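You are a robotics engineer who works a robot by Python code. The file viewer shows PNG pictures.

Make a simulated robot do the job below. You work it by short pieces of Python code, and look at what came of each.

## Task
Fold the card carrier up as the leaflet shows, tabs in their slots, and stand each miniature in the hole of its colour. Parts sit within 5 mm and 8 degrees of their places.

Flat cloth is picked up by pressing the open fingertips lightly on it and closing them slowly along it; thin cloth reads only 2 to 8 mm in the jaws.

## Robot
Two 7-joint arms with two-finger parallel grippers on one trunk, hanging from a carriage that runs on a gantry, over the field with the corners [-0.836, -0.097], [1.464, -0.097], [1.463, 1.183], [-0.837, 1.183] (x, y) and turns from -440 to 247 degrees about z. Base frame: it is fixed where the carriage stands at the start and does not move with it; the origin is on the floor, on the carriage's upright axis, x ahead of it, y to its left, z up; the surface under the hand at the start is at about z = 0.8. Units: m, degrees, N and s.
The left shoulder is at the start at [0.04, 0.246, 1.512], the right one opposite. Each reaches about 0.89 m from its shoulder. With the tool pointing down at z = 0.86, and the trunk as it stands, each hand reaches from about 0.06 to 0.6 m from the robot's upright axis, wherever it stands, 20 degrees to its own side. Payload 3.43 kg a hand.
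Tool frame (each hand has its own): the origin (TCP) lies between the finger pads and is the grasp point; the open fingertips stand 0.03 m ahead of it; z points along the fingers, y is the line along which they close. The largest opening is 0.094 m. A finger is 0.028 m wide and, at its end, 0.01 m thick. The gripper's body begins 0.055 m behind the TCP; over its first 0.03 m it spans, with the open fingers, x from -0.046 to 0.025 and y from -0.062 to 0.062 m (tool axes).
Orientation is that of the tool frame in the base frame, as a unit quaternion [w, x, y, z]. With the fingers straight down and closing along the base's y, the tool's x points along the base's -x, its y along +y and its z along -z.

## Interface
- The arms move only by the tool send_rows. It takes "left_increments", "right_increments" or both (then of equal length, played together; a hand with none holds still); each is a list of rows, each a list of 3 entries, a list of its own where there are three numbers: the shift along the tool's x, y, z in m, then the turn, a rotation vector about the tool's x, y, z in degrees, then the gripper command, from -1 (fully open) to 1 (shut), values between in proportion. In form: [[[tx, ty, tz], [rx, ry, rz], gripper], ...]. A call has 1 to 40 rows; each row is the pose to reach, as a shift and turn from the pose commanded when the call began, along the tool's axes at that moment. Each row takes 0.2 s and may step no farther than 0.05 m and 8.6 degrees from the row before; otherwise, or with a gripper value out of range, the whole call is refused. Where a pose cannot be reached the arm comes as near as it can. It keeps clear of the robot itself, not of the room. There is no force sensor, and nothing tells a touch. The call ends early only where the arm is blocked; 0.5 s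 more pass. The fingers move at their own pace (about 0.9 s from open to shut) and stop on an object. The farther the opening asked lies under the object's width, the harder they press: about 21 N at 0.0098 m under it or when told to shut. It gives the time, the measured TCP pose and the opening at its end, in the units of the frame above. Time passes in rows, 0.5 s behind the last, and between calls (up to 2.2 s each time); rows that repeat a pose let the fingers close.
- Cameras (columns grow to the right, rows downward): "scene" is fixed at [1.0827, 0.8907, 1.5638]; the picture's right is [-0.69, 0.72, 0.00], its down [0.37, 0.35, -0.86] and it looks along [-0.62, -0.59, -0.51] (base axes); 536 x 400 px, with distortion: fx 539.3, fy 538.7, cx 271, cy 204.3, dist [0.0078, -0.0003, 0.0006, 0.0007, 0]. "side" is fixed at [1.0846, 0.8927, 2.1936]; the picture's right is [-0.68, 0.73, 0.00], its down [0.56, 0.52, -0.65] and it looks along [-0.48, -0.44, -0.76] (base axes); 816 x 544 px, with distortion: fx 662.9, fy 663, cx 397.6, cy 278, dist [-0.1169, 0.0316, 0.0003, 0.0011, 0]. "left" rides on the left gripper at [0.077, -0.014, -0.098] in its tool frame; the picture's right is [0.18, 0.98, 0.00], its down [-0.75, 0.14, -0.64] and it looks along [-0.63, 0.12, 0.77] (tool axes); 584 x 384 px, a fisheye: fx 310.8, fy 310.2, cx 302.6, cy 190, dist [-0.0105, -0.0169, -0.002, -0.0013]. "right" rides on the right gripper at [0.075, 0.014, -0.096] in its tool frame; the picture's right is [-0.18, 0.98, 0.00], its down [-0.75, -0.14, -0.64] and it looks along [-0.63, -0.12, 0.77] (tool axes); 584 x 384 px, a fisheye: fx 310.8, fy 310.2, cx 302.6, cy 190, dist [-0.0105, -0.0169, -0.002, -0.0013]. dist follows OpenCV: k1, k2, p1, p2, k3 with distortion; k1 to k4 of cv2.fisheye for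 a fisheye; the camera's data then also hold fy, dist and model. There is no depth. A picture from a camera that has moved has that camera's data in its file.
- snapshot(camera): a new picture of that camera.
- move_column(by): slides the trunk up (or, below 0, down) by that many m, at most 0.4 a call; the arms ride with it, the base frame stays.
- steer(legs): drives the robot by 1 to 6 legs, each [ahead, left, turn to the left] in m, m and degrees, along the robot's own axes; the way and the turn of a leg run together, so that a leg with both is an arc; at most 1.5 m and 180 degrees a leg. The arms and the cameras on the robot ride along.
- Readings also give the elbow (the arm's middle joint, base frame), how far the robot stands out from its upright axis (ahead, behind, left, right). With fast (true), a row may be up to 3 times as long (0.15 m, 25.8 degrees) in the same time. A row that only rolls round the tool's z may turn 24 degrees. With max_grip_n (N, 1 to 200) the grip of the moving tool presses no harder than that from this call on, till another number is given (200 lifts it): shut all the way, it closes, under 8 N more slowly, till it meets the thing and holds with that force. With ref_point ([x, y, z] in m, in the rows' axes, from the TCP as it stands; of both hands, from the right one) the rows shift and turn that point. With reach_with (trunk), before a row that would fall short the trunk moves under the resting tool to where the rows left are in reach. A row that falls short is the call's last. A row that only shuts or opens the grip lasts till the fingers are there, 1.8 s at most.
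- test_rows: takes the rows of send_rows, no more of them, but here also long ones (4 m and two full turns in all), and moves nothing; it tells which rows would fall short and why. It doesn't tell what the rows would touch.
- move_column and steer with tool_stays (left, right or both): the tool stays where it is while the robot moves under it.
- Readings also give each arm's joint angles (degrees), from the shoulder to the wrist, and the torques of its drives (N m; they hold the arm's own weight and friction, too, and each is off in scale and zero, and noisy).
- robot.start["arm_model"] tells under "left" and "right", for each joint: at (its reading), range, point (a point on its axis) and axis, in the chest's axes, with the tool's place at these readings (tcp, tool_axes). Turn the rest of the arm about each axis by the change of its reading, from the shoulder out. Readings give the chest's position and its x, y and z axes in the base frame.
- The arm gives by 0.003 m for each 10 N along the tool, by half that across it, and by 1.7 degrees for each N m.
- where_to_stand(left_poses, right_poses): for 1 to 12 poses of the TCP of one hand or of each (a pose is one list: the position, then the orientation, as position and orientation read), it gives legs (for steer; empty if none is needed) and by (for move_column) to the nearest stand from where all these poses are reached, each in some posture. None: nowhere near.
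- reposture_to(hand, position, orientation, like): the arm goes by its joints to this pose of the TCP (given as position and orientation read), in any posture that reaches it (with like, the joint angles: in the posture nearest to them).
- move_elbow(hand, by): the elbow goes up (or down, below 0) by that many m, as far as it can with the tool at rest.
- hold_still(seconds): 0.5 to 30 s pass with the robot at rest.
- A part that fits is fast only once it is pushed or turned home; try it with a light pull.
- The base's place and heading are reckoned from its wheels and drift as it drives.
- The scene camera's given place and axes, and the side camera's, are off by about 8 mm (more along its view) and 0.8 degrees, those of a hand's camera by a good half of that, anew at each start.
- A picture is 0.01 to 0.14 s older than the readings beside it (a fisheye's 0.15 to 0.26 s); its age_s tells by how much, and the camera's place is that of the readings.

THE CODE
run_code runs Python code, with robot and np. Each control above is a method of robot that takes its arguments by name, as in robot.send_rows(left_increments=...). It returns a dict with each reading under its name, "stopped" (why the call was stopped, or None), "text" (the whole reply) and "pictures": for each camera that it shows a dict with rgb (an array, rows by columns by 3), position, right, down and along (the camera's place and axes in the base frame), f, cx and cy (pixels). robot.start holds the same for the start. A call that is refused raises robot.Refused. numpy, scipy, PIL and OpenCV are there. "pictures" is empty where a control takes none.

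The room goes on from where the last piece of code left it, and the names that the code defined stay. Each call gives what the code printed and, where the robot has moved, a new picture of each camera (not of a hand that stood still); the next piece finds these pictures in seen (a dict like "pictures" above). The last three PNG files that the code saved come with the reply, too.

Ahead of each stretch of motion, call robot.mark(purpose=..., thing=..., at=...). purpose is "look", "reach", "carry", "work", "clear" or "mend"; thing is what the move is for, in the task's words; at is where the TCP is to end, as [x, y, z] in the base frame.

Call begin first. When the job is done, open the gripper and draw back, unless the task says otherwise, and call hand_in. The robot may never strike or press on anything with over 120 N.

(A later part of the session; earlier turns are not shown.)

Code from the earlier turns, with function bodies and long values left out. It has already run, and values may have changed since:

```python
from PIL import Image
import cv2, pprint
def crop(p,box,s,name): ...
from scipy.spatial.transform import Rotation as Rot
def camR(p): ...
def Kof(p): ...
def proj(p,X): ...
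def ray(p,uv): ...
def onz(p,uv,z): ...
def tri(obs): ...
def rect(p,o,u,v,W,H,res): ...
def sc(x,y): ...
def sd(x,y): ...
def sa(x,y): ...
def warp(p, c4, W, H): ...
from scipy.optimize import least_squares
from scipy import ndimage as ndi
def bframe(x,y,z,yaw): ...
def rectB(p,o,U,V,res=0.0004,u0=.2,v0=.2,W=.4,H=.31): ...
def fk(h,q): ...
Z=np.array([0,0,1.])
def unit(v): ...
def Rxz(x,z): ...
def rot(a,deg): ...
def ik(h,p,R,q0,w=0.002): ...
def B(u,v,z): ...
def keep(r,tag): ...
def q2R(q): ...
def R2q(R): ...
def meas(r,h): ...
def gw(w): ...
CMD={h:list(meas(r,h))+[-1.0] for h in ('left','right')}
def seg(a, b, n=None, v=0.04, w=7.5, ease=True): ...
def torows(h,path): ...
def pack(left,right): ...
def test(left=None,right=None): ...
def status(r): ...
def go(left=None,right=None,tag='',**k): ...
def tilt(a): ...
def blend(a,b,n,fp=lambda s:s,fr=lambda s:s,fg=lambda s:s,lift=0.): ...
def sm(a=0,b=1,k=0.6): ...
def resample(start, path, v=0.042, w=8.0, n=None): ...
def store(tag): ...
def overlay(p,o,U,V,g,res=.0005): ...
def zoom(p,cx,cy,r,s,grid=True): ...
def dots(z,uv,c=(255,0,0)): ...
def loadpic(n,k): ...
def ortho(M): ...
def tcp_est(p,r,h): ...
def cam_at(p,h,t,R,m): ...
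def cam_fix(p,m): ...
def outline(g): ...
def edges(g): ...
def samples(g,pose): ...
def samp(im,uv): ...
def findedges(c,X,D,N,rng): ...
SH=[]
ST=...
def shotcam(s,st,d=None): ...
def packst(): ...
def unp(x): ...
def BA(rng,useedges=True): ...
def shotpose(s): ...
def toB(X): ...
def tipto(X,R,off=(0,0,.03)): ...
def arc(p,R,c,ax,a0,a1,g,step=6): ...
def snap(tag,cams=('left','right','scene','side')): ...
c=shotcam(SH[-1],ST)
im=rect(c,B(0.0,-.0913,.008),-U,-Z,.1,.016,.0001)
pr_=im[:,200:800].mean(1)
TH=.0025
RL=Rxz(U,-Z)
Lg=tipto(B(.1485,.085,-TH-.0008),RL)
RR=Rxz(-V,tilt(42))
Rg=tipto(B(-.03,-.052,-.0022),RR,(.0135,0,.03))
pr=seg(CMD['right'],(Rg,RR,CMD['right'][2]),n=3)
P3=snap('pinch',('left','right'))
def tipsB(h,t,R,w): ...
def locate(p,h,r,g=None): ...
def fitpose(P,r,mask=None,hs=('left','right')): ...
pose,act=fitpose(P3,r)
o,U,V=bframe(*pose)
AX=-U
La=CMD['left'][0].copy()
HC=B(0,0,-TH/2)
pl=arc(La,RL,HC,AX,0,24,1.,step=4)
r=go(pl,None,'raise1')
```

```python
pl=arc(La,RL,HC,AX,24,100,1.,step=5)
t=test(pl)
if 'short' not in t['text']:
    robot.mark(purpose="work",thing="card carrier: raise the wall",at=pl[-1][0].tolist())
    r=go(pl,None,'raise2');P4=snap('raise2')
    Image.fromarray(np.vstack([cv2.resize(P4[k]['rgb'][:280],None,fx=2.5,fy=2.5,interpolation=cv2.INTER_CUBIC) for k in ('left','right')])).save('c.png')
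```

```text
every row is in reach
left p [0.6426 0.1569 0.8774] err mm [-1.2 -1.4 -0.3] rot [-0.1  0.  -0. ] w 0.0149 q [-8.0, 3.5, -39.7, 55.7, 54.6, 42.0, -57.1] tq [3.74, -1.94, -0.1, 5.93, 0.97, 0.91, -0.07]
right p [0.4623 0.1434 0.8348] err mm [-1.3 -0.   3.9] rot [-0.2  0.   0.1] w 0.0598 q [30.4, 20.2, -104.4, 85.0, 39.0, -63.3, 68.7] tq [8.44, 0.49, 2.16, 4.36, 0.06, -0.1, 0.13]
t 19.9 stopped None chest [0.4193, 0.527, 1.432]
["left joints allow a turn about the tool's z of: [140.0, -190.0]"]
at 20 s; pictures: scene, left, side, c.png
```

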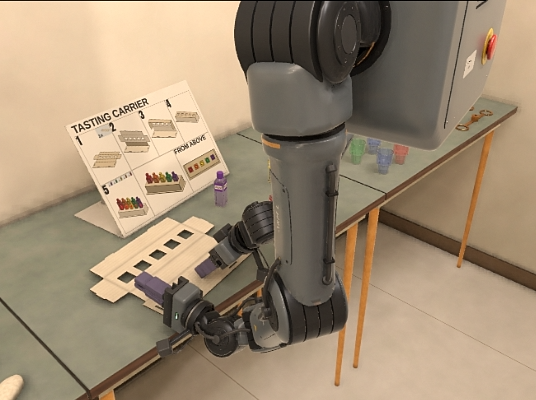

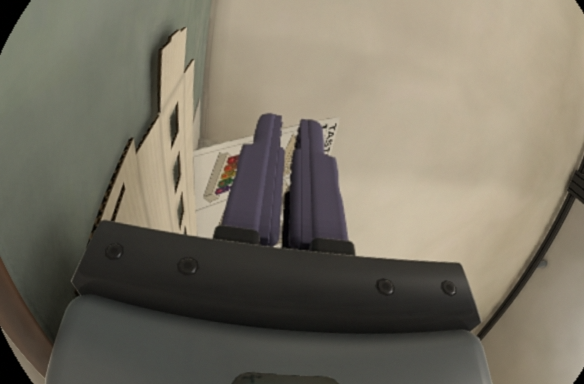

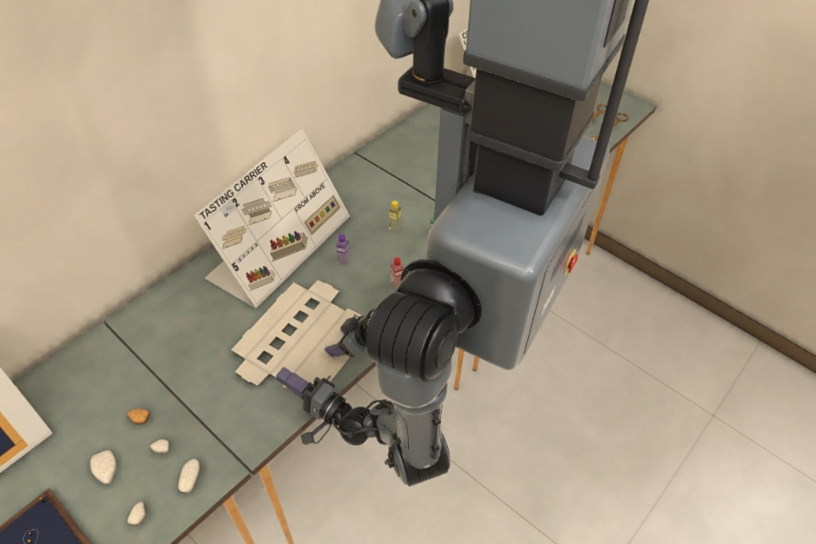

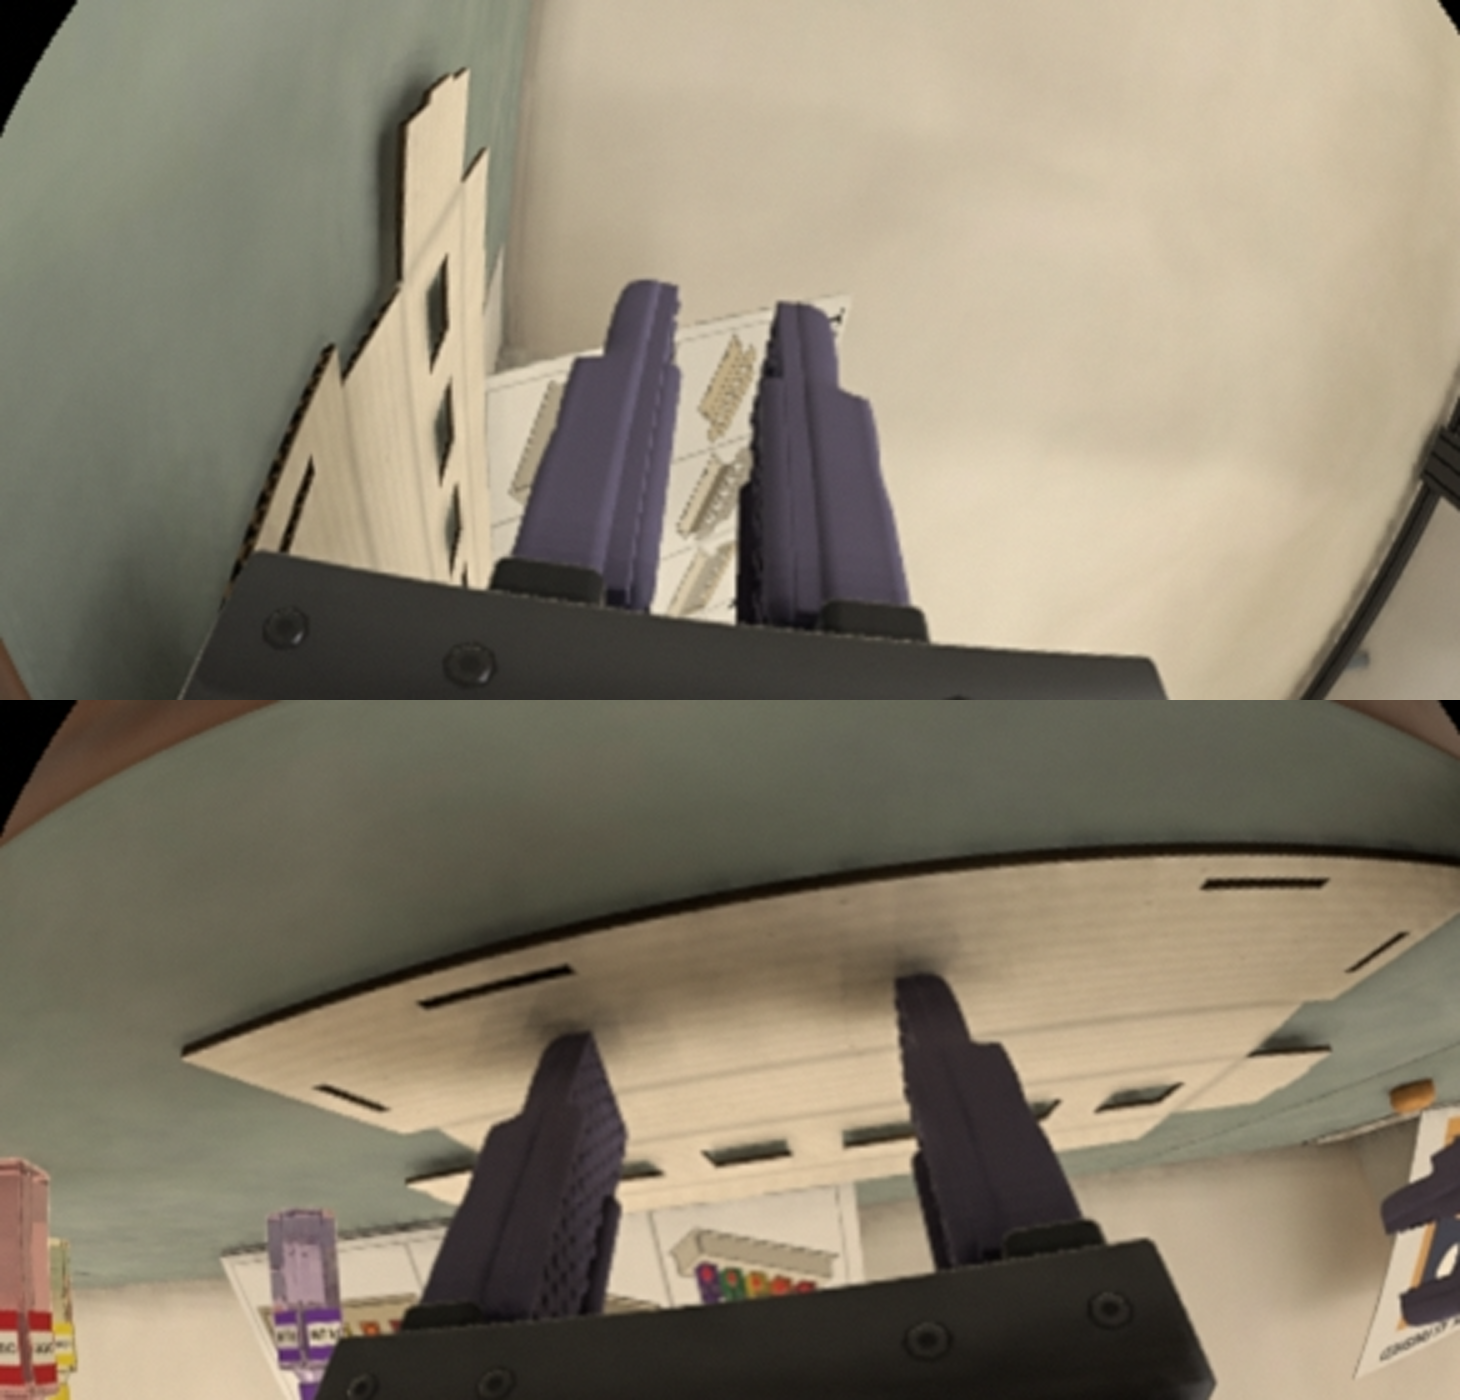

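```python
G=dict(Lb=.2809,Wb=.0913,L=.2589,Hw=.045,Wt=.080,Hf=.0438,He=.0438,We=.0697,Wr=.0736,tl=.0029,tw=.026,tu=.069,hs=.0303,hp=.0498,sl=.03,sw=.0045,sv=.0805,su=.1297,sev=.040)
def box(cx,cy,w,h): return np.array([(cx-w/2,cy-h/2),(cx-w/2,cy+h/2),(cx+w/2,cy+h/2),(cx+w/2,cy-h/2)])
def panels():
    g=type('G',(),G);a=g.Lb/2;b=g.L/2;v1=g.Hw;v2=v1+g.Wt;v3=v2+g.Hf;vm=(v1+v2)/2;e=b+g.He
    P={}
    P['base']=[np.array([(-a,0),(-a,-g.Wb),(a,-g.Wb),(a,0),(b,0),(-b,0)])]+[box(s*g.tu,-g.sv,g.sl,g.sw) for s in(1,-1)]+[box(s*g.su,-g.sev,g.sw,g.sl) for s in(1,-1)]
    P['wall']=[np.array([(-b,0),(b,0),(b,v1),(-b,v1)])]
    P['top']=[np.array([(-b,v1),(b,v1),(b,v2),(-b,v2)])]+[box(i*g.hp,vm,g.hs,g.hs) for i in range(-2,3)]
    hf=[(b,v2),(b,v3),(g.tu+g.tw/2,v3),(g.tu+g.tw/2,v3+g.tl),(g.tu-g.tw/2,v3+g.tl),(g.tu-g.tw/2,v3)]
    P['front']=[np.array(hf+[(-x,y) for x,y in hf[::-1]])]
    he=[(b,vm-g.Wr/2),(e,vm-g.We/2),(e,vm-g.tw/2),(e+g.tl,vm-g.tw/2),(e+g.tl,vm+g.tw/2),(e,vm+g.tw/2),(e,vm+g.We/2),(b,vm+g.Wr/2)]
    P['endL']=[np.array(he)];P['endR']=[np.array([(-x,y) for x,y in he[::-1]])]
    return P
PN=panels()
HZ=[-TH/2]
def frames(s):
    # s: x,y,z,yaw,C1,C2,C3,CL,CR,[pitch of base] -> for each panel (M,t): world = M@[u,v,w]+t ; w=0 inner face, -TH outer face
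    o_,U_,V_=bframe(*s[:4]);M=np.c_[U_,V_,Z];F={'base':(M,o_)}
    def hinge(F0,pt,ax,a):
        Rr=rot(ax,a);pt=np.array(pt);return F0[0]@Rr,F0[1]+F0[0]@(pt-Rr@pt)
    hz=HZ[0]
    if len(s)>9: F['base']=hinge(F['base'],(0,0,-TH),(1,0,0),-s[9])
    F['wall']=hinge(F['base'],(0,0,hz),(1,0,0),s[4]);F['top']=hinge(F['wall'],(0,G['Hw'],hz),(1,0,0),s[5])
    F['front']=hinge(F['top'],(0,G['Hw']+G['Wt'],hz),(1,0,0),s[6])
    F['endL']=hinge(F['top'],(G['L']/2,0,hz),(0,1,0),-s[7]);F['endR']=hinge(F['top'],(-G['L']/2,0,hz),(0,1,0),s[8])
    return F
def W(F,k,q): return np.atleast_2d(q)@F[k][0].T+F[k][1]
def drawmodel(c,s,scale=2.5,boxr=None,both=False):
    F=frames(s);im=cv2.resize(c['rgb'],None,fx=scale,fy=scale,interpolation=cv2.INTER_CUBIC)
    cols=dict(base=(255,0,0),wall=(0,160,255),top=(255,0,255),front=(0,200,0),endL=(255,120,0),endR=(255,120,0))
    for k in PN:
        side=(c['position']-F[k][1])@F[k][0][:,2]
        for w in ([0,-TH] if both else [0 if side>0 else -TH]):
            for pl in PN[k]:
                q=np.vstack([np.linspace(a,b,12) for a,b in zip(pl,np.roll(pl,-1,0))]);uv=proj(c,W(F,k,np.c_[q,np.full(len(q),w)]))
                cv2.polylines(im,[np.int32(np.clip((uv+.5)*scale-.5,-5000,5000)*16)],True,cols[k],1,cv2.LINE_AA,4)
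    if boxr: im=im[int(boxr[1]*scale):int(boxr[3]*scale),int(boxr[0]*scale):int(boxr[2]*scale)]
    return im
def cams(P,r,ds=None):
    C={}
    for k,p in P.items():
        if k in('scene','side'): C[k]=cam_fix(p,ST['m'][k])
        else:
            t,R=tcp_est(p,r,k)
            if ds is not None and k in ds: t=t+ds[k][:3];R=Rot.from_rotvec(ds[k][3:]).as_matrix()@R
            C[k]=cam_at(p,k,t,R,ST['m'][k])
    return C
# free (not creased) edge samples
CREASE={'base':[(0,4)],'wall':[(0,0),(0,2)],'top':[(0,0),(0,1),(0,2),(0,3)],'front':[(0,11)],'endL':[(0,7)],'endR':[(0,7)]}
ES={}
for k in PN:
    Q=[];Dd=[]
    for j,pl in enumerate(PN[k]):
        for i,(a,b) in enumerate(zip(pl,np.roll(pl,-1,0))):
            Ln=np.linalg.norm(b-a)
            if (j,i) in CREASE[k] or Ln<.008: continue
            for s_ in np.linspace(.003/Ln,1-.003/Ln,max(2,int(Ln/.004))): Q.append(a+(b-a)*s_);Dd.append((b-a)/Ln)
    Dd=np.array(Dd);ES[k]=(np.array(Q),Dd,np.c_[Dd[:,1],-Dd[:,0]])
def visible(F,cpos,X,own):
    ok=np.ones(len(X),bool)
    for k in PN:
        if k==own: continue
        M,t=F[k];a=(cpos-t)@M;b=(X-t)@M;a[2]+=TH/2;b[:,2]+=TH/2
        s_=a[2]/(a[2]-b[:,2]+1e-12);q=a[:2]+s_[:,None]*(b[:,:2]-a[:2])
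        for i in np.where((s_>0)&(s_<.99))[0]:
            pt=(float(q[i,0]),float(q[i,1]))
            if cv2.pointPolygonTest(PN[k][0].astype(np.float32),pt,True)>-.001 and not any(cv2.pointPolygonTest(h.astype(np.float32),pt,True)>.002 for h in PN[k][1:]): ok[i]=False
    return ok
def findedges2(c,X,D,N,rng,thr=8):
    uv=proj(c,X);t=proj(c,X+D*1e-4)-uv;t/=np.linalg.norm(t,axis=1)[:,None];n=np.c_[-t[:,1],t[:,0]]
    n*=np.sign(np.sum(n*(proj(c,X+N*1e-4)-uv),1))[:,None]
    s=np.arange(-rng-4,rng+4.01,.25);H,Wd=c['rgb'].shape[:2]
    pr=sum(samp(c['rgb'],uv[:,None]+n[:,None]*s[None,:,None]+t[:,None]*k) for k in(-1,0,1))/3
    Lm=pr[...,0]*.7+pr[...,1]*.3;Gd=-ndi.gaussian_filter1d(Lm,2.5,axis=1,order=1)*4
    Gs=Gd.copy();Gs[:,np.abs(s)>rng]=0;j=np.argmax(Gs*np.exp(-.5*(s/(1.5*rng))**2),1);i=np.arange(len(j));j=np.clip(j,15,len(s)-16)
    for _ in range(3): j=np.where(Gd[i,j+1]>Gd[i,j],j+1,np.where(Gd[i,j-1]>Gd[i,j],j-1,j))
    den=Gd[i,j-1]-2*Gd[i,j]+Gd[i,j+1];off=s[j]+.25*np.clip(.5*(Gd[i,j-1]-Gd[i,j+1])/np.where(den==0,1,den),-1,1)
    ins=pr[i,j-8];out=pr[i,j+11];out2=pr[i,j+6]
    ok=(Gd[i,j]>thr)&(ins[:,0]>80)&(ins[:,0]-ins[:,2]>22)&(ins[:,0]>ins[:,1]*1.05)&(out[:,1]-out[:,2]>5)&(out2[:,1]-out2[:,2]>3)&(uv[:,0]>6)&(uv[:,0]<Wd-6)&(uv[:,1]>4)&(uv[:,1]<H-6)&(np.abs(off)<rng)
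    ok&=((X-c['position'])@camR(c)[2]>0)
    return ok,uv+n*off[:,None],n
def fitstate(P,r,s0,rngs=(5,3,2),sig=None,clicks=(),verbose=True):
    s0=np.array(s0,float);ns=len(s0);hs=[h for h in('left','right') if h in P]
    sig=np.array(sig if sig is not None else [.01,.01,.0003,3,15,15,15,15,15,5][:ns])
    x=np.r_[s0,np.zeros(6*len(hs))];dsf=lambda x:{h:x[ns+6*j:ns+6+6*j] for j,h in enumerate(hs)}
    for rg in rngs:
        F=frames(x[:ns]);C=cams(P,r,dsf(x));ob=[]
        for ck,c in C.items():
            for k in PN:
                if rg==0: continue
                Q,Dd,Nn=ES[k];side=(c['position']-F[k][1])@F[k][0][:,2];Q3=np.c_[Q,np.full(len(Q),0 if side>0 else -TH)];X=W(F,k,Q3)
                if abs(side)/np.linalg.norm(c['position']-X.mean(0))<.06: continue
                ok,uv,n=findedges2(c,X,Dd@F[k][0][:,:2].T,Nn@F[k][0][:,:2].T,rg);ok&=visible(F,c['position'],X,k)
                if ok.sum(): ob.append((ck,k,Q3[ok],uv[ok],n[ok]))
        def f(x):
            F=frames(x[:ns]);C=cams(P,r,dsf(x));res=[]
            for ck,k,Q3,uv,n in ob:
                e=np.sum((proj(C[ck],W(F,k,Q3))-uv)*n,1)/max(.4,rg/4);res.append(np.sign(e)*np.sqrt(np.log1p(e*e))*.6)
            for ck,k,q,uv in clicks: res.append((proj(C[ck],W(F,k,q))[0]-uv)/.5)
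            return np.concatenate(res+[(x[:ns]-s0)/sig,x[ns:]/np.tile(np.r_[[.0006]*3,[.002]*3],len(hs))])
        sol=least_squares(f,x,x_scale='jac',max_nfev=30);x=sol.x
    sd_=np.sqrt(np.diag(np.linalg.inv(sol.jac.T@sol.jac)))[:ns]
    C=cams(P,r,dsf(x));F=frames(x[:ns])
    if verbose:
        print('state',np.round(x[:ns],4));print('sd   ',np.round(sd_,4))
        print({ck+':'+k:(len(Q3),round(float(np.median(np.abs(np.sum((proj(C[ck],W(F,k,Q3))-uv)*n,1)))),2)) for ck,k,Q3,uv,n in ob})
        if clicks: print('clicks',[np.round(proj(C[ck],W(F,k,q))[0]-uv,1).tolist() for ck,k,q,uv in clicks])
    act={h:(tcp_est(P[h],r,h)[0]+d[:3],Rot.from_rotvec(d[3:]).as_matrix()@tcp_est(P[h],r,h)[1]) for h,d in dsf(x).items()}
    return x[:ns],C,act
def show(C,s,both=False):
    Image.fromarray(np.vstack([drawmodel(C[k],s,2.5,(0,0,584,290),both) for k in('left','right') if k in C])).save('a.png')
    if 'scene' in C: Image.fromarray(np.hstack([drawmodel(C['scene'],s,4,(70,150,280,340)),drawmodel(C['side'],s,4,(210,230,400,420))])).save('b.png')
s4,C,act=fitstate(P4,r,[*ST['pose'],8,-5,0,0,0],rngs=(8,5,3,2));show(C,s4)
```

```text
state [ 0.5058  0.0883  0.8021 11.1053  5.7812 -2.3082  0.2279  1.1648  0.0732]
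sd    [0.0002 0.0002 0.0002 0.0636 0.2135 0.3097 0.34   0.234  0.368 ]
{'left:base': (27, 0.11), 'left:wall': (11, 0.24), 'left:top': (92, 0.24), 'left:front': (58, 0.22), 'left:endL': (33, 0.22), 'right:base': (159, 0.07), 'right:wall': (18, 0.17), 'right:top': (100, 0.25), 'right:front': (46, 0.19), 'right:endL': (36, 0.13), 'right:endR': (18, 0.33), 'scene:base': (81, 0.07), 'scene:wall': (20, 0.11), 'scene:top': (137, 0.09), 'scene:front': (82, 0.06), 'scene:endL': (36, 0.13), 'scene:endR': (36, 0.08), 'side:base': (46, 0.09), 'side:wall': (15, 0.1), 'side:top': (140, 0.09), 'side:front': (82, 0.09), 'side:endL': (36, 0.11), 'side:endR': (36, 0.1)}
at 20 s; pictures: a.png, b.png
```

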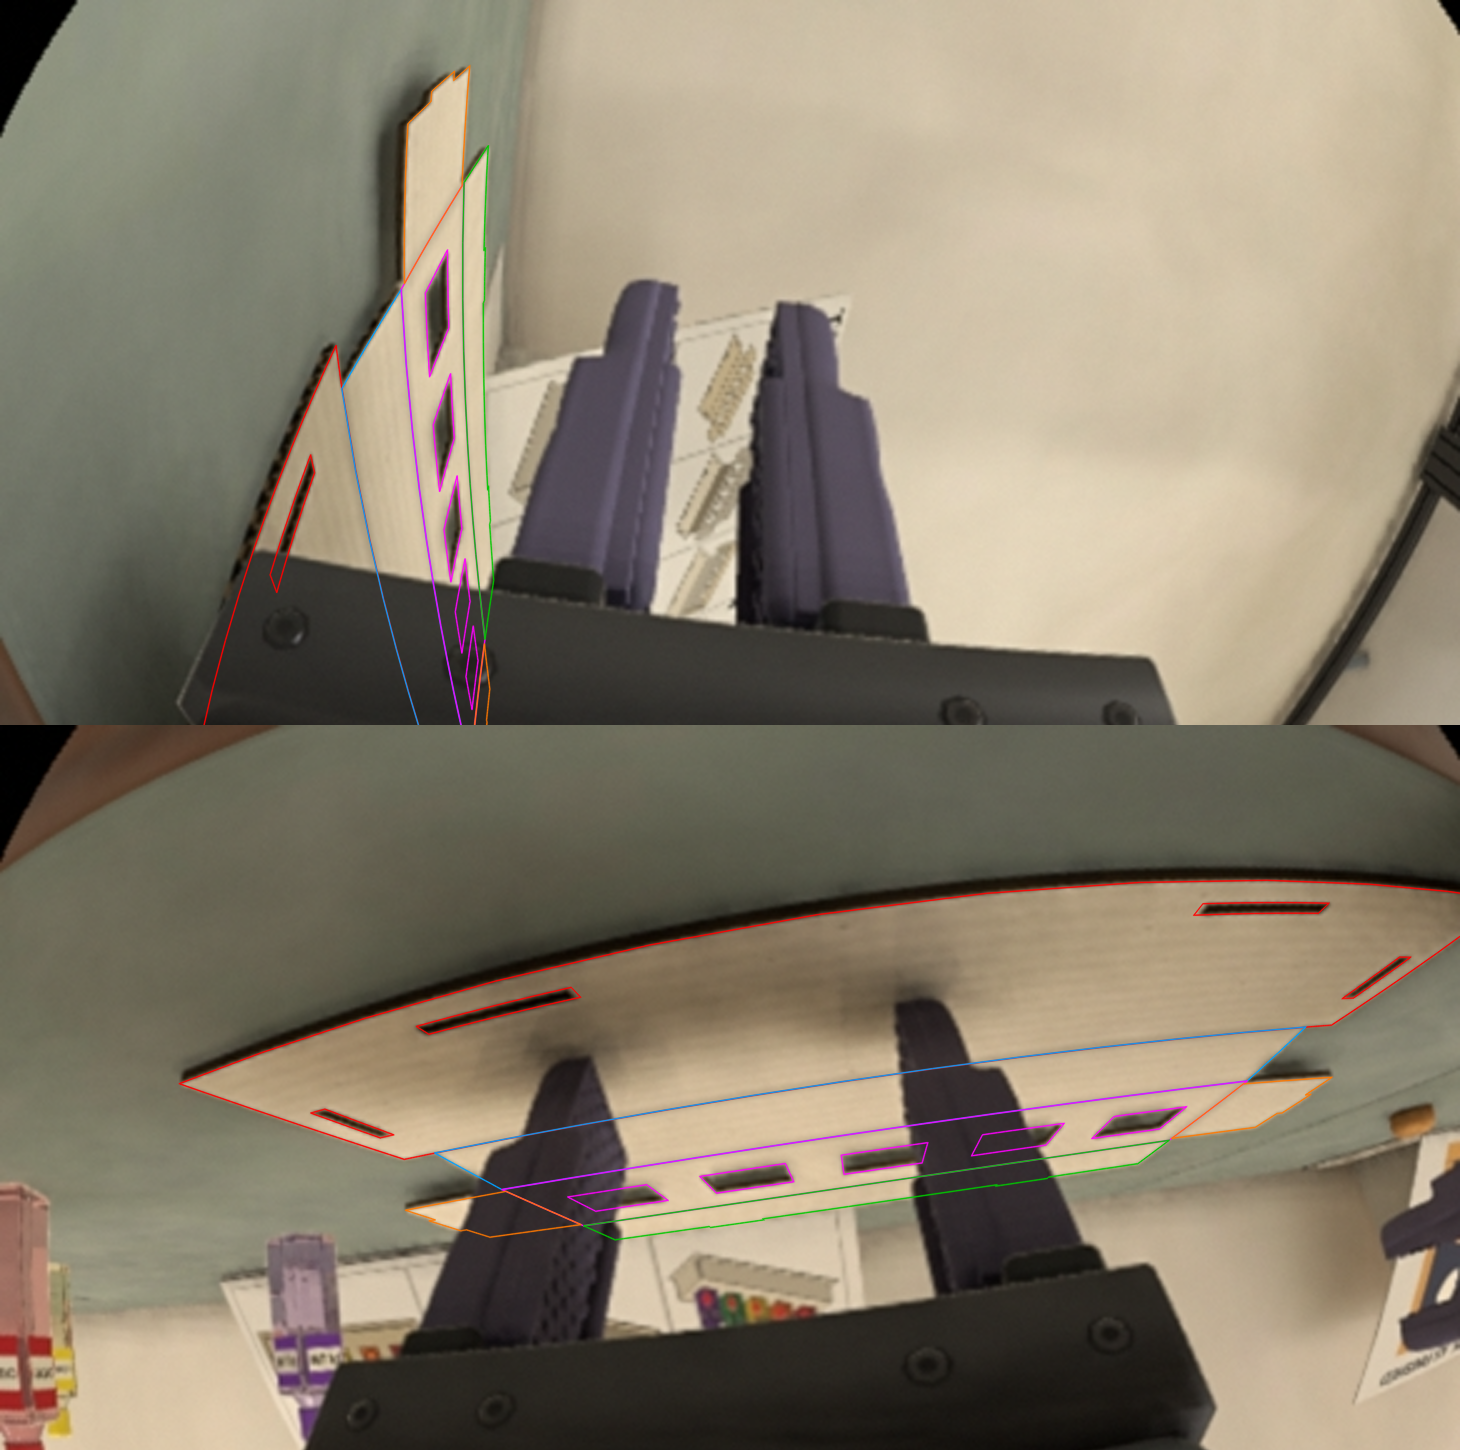

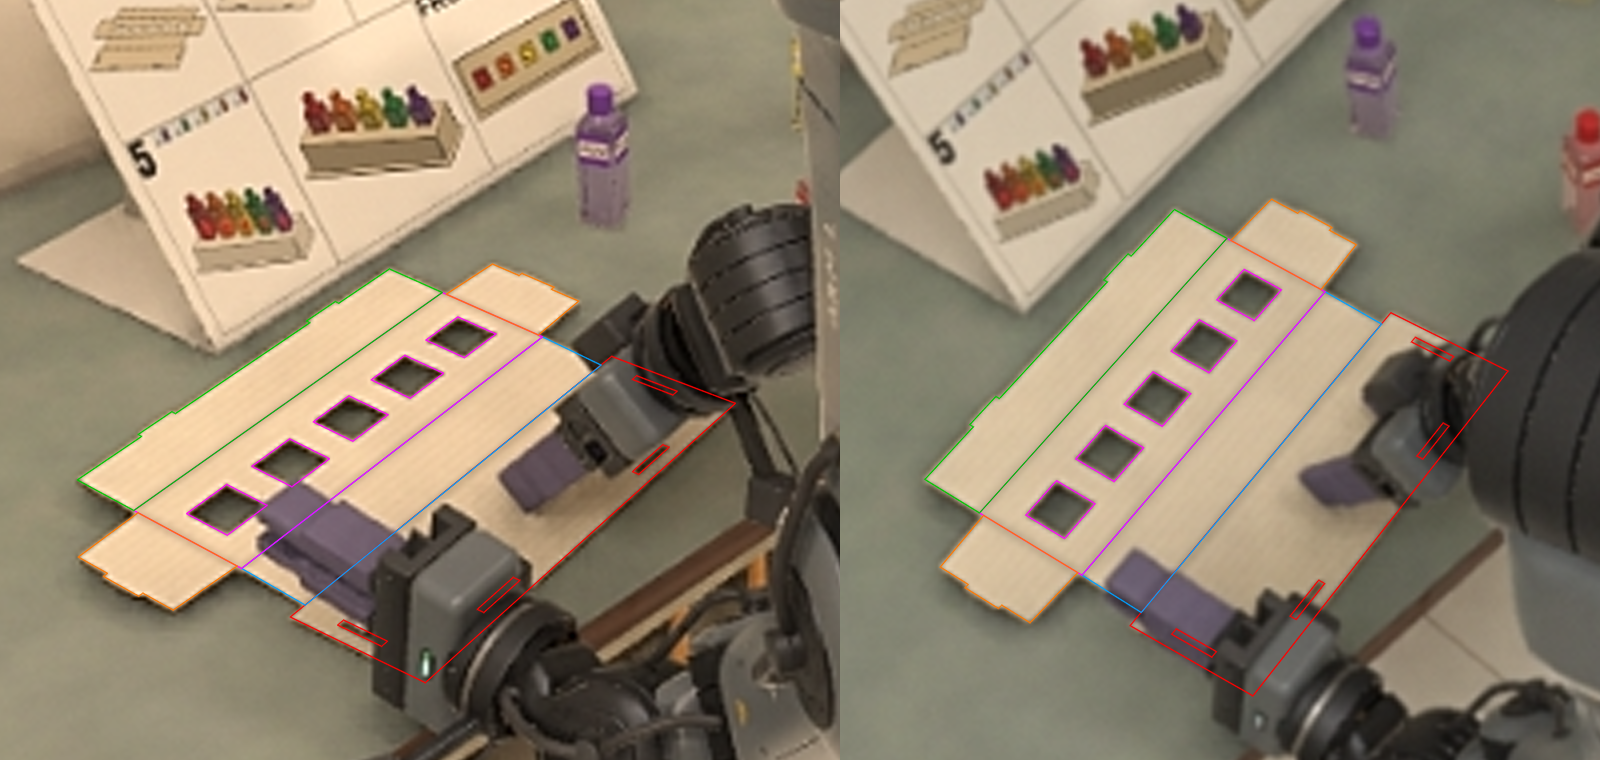

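```python
ST['pose']=s4[:4].copy();o,U,V=bframe(*s4[:4]);AX=-U;HC=B(0,0,-TH/2)
for h in act: print(h,(act[h][0]-CMD[h][0])*1000)
F=frames(s4);Xc=W(F,'endL',[.1485,.085,0])[0];print(toB(Xc)*1000)
RL=Rxz(U,-Z);cB=toB(Xc);Lg=tipto(B(cB[0],cB[1],.0003),RL)
pre=(Lg+Z*.018,RL,-1.)
dense=[(HC+rot(AX,a)@(pre[0]-HC),rot(AX,a)@RL,-1.) for a in np.linspace(100,0,30)]
off=CMD['left'][0]-dense[0][0];dense=[(p+off*(1-i/29),R,g) for i,(p,R,g) in enumerate(dense)]
st_=(CMD['left'][0],CMD['left'][1],-1.)
pl=resample(st_,dense[1:]);t=test(pl);print(len(pl))
if 'short' not in t['text']:
    robot.mark(purpose="mend",thing="card carrier's end flap",at=pre[0].tolist())
    r=go(pl,None,'back');P5=snap('back')
    s5,C,act=fitstate(P5,r,s4,rngs=(3,2));show(C,s5)
    for h in act: print(h,(act[h][0]-CMD[h][0])*1000,np.degrees(Rot.from_matrix(act[h][1]@CMD[h][1].T).as_rotvec()))
```

```text
left [ 0.8706 -0.8906 -2.6899]
right [-0.1529  0.3013  3.2088]
[148.4707  84.5985   7.34  ]
every row is in reach
14
left p [0.6672 0.0324 0.8487] err mm [-0.6 -1.5 -1.7] rot [ 0.2 -0.1 -0.2] w 0.0939 q [21.9, -3.2, -11.5, 58.3, -7.7, -80.6, -71.4] tq [15.72, -2.6, 0.11, 8.84, -0.01, -0.05, -0.03]
right p [0.4623 0.1434 0.8348] err mm [-1.3 -0.   3.9] rot [-0.2 -0.1  0.2] w 0.0598 q [30.3, 20.2, -104.3, 85.0, 38.9, -63.3, 68.8] tq [8.35, -0.01, 2.36, 4.42, -0.13, 0.14, -0.02]
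t 23.7 stopped None chest [0.4193, 0.527, 1.432]
["left joints allow a turn about the tool's z of: [240.0, -100.0]"]
state [ 0.5059  0.0885  0.8023 11.2075  5.5281 -2.1886  0.3592  0.8791  0.2364]
sd    [0.0002 0.0002 0.0002 0.0654 0.2759 0.4224 0.5101 0.3584 0.4123]
{'left:base': (78, 0.15), 'left:wall': (2, 0.97), 'left:top': (29, 0.77), 'left:endL': (34, 0.2), 'right:base': (161, 0.1), 'right:wall': (18, 0.14), 'right:top': (101, 0.19), 'right:front': (40, 0.16), 'right:endL': (27, 0.26), 'right:endR': (18, 0.35), 'scene:base': (134, 0.08), 'scene:wall': (11, 0.12), 'scene:top': (67, 0.08), 'scene:front': (25, 0.16), 'scene:endL': (31, 0.09), 'side:base': (58, 0.11), 'side:wall': (20, 0.04), 'side:top': (80, 0.09), 'side:front': (40, 0.12), 'side:endL': (29, 0.12), 'side:endR': (36, 0.17)}
left [-0.7161 -2.2447 -1.9757] [-0.0583 -0.0846 -0.2778]
right [-0.1492  0.398   3.4547] [-0.3852 -0.0842  0.2573]
at 24 s; pictures: scene, left, side, a.png, b.png
```

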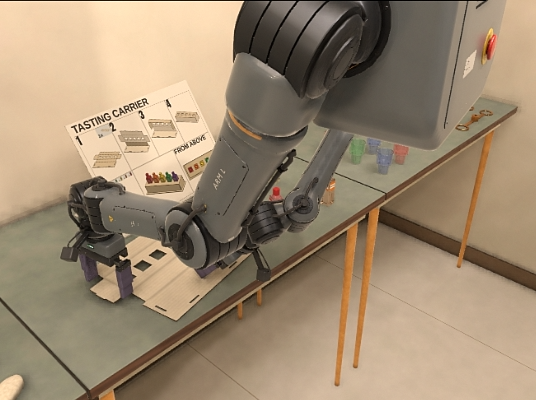

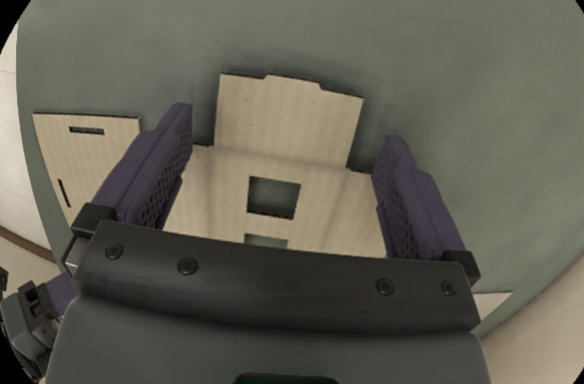

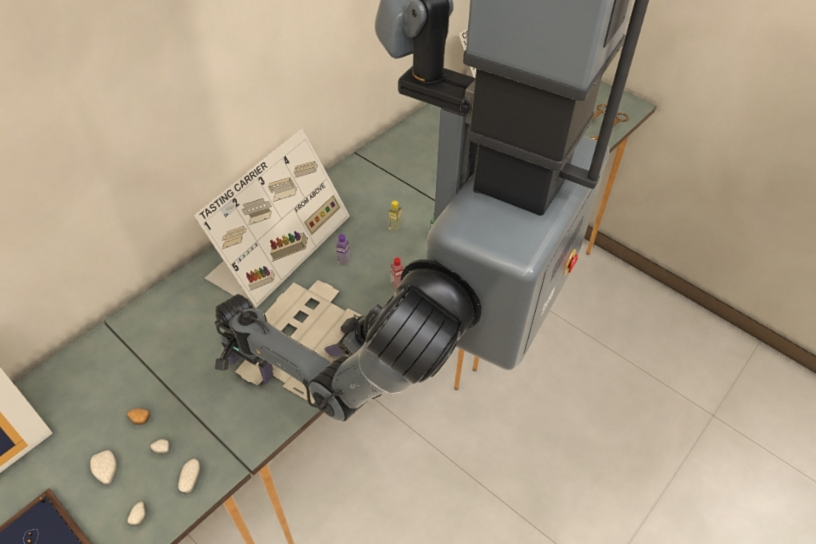

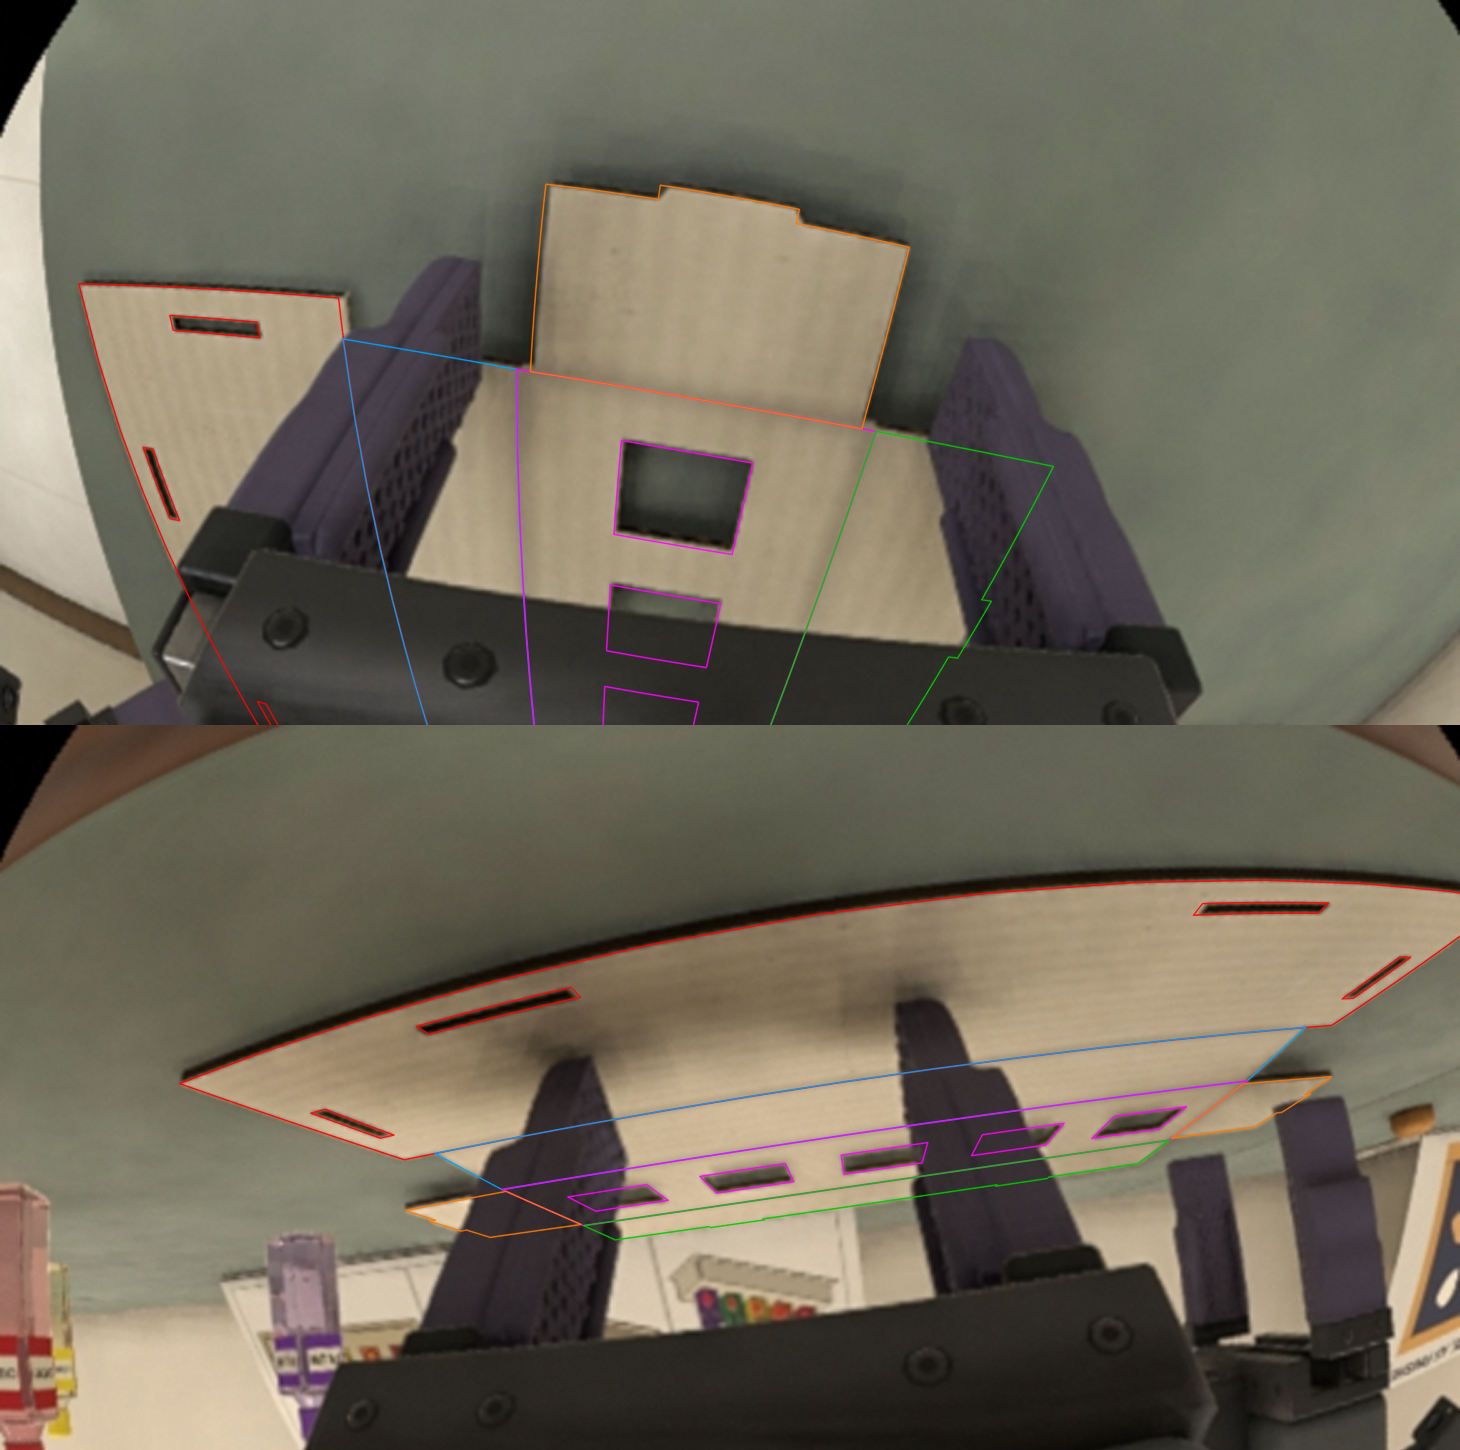

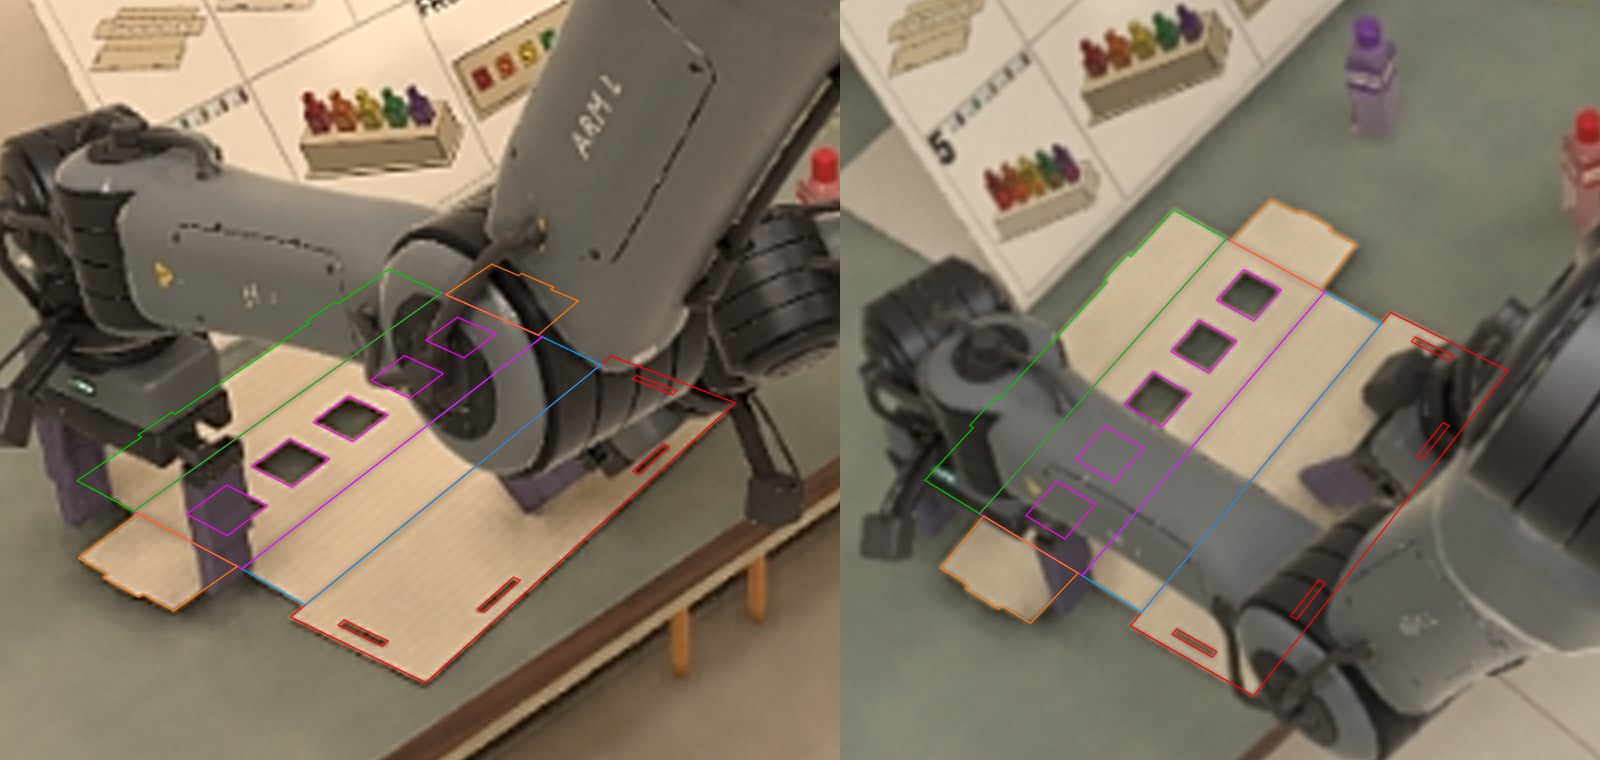

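```python
CMD['left'][0]=CMD['left'][0]+np.array([0,-.0019,-.0019])
pl=seg(CMD['left'],(Lg,RL,-1.),n=3)+[(Lg,RL,1.)]
robot.mark(purpose="mend",thing="card carrier's end flap",at=Lg.tolist())
r=go(pl,None,'pinch2',max_grip_n=16);P6=snap('pinch2')
s6,C,act=fitstate(P6,r,s5,rngs=(3,2));show(C,s6)
for h in act: print(h,(act[h][0]-CMD[h][0])*1000,np.degrees(Rot.from_matrix(act[h][1]@CMD[h][1].T).as_rotvec()))
def inpanel(s,k,X): F=frames(s);return (np.array(X)-F[k][1])@F[k][0]
def tipsW(t,R,w): return np.array([t+R@np.array([x,y,.03]) for x in(.0134,-.0134) for y in(-w/2,w/2)])
print(inpanel(s6,'endL',tipsW(*act['left'],r['left_width']))*1000)
```

```text
left p [0.6682 0.0345 0.8336] err mm [0.4 0.6 1.2] rot [-0.2 -0.1 -0.2] w 0.0721 q [22.2, -3.0, -12.0, 55.4, -7.6, -77.4, -71.3] tq [14.45, -2.41, 0.69, 7.49, -0.14, -0.39, -0.02]
right p [0.4623 0.1435 0.8348] err mm [-1.3  0.1  3.9] rot [-0.2  0.   0.1] w 0.0598 q [30.3, 20.2, -104.4, 85.0, 39.0, -63.3, 68.7] tq [8.63, 0.57, 2.78, 4.37, 0.04, 0.09, -0.04]
t 26.0 stopped None chest [0.4194, 0.5269, 1.432]
["left joints allow a turn about the tool's z of: [230.0, -90.0]"]
state [ 0.5059  0.0885  0.8021 11.1492  6.4152 -3.172   0.8054  0.7379 -0.078 ]
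sd    [0.0002 0.0002 0.0002 0.068  0.2959 0.5103 0.6212 0.42   0.4181]
{'left:base': (88, 0.07), 'left:wall': (3, 0.38), 'left:top': (28, 0.19), 'left:endL': (18, 0.11), 'right:base': (161, 0.09), 'right:wall': (13, 0.07), 'right:top': (100, 0.17), 'right:front': (28, 0.11), 'right:endL': (6, 0.42), 'right:endR': (18, 0.34), 'scene:base': (136, 0.06), 'scene:wall': (10, 0.16), 'scene:top': (71, 0.08), 'scene:front': (15, 0.05), 'scene:endL': (20, 0.16), 'side:base': (57, 0.14), 'side:wall': (20, 0.04), 'side:top': (85, 0.09), 'side:front': (42, 0.1), 'side:endL': (19, 0.15), 'side:endR': (36, 0.1)}
left [1.275  0.611  1.4673] [-0.0659 -0.0239 -0.1007]
right [-0.2089  0.4542  3.214 ] [-0.3998 -0.1025  0.1914]
[[163.1513  48.7301  -3.9431]
 [162.9179 120.7192  -7.9324]
 [136.3535  48.6623  -3.5991]
 [136.1202 120.6514  -7.5885]]
at 26 s; pictures: scene, left, side, a.png, b.png
```

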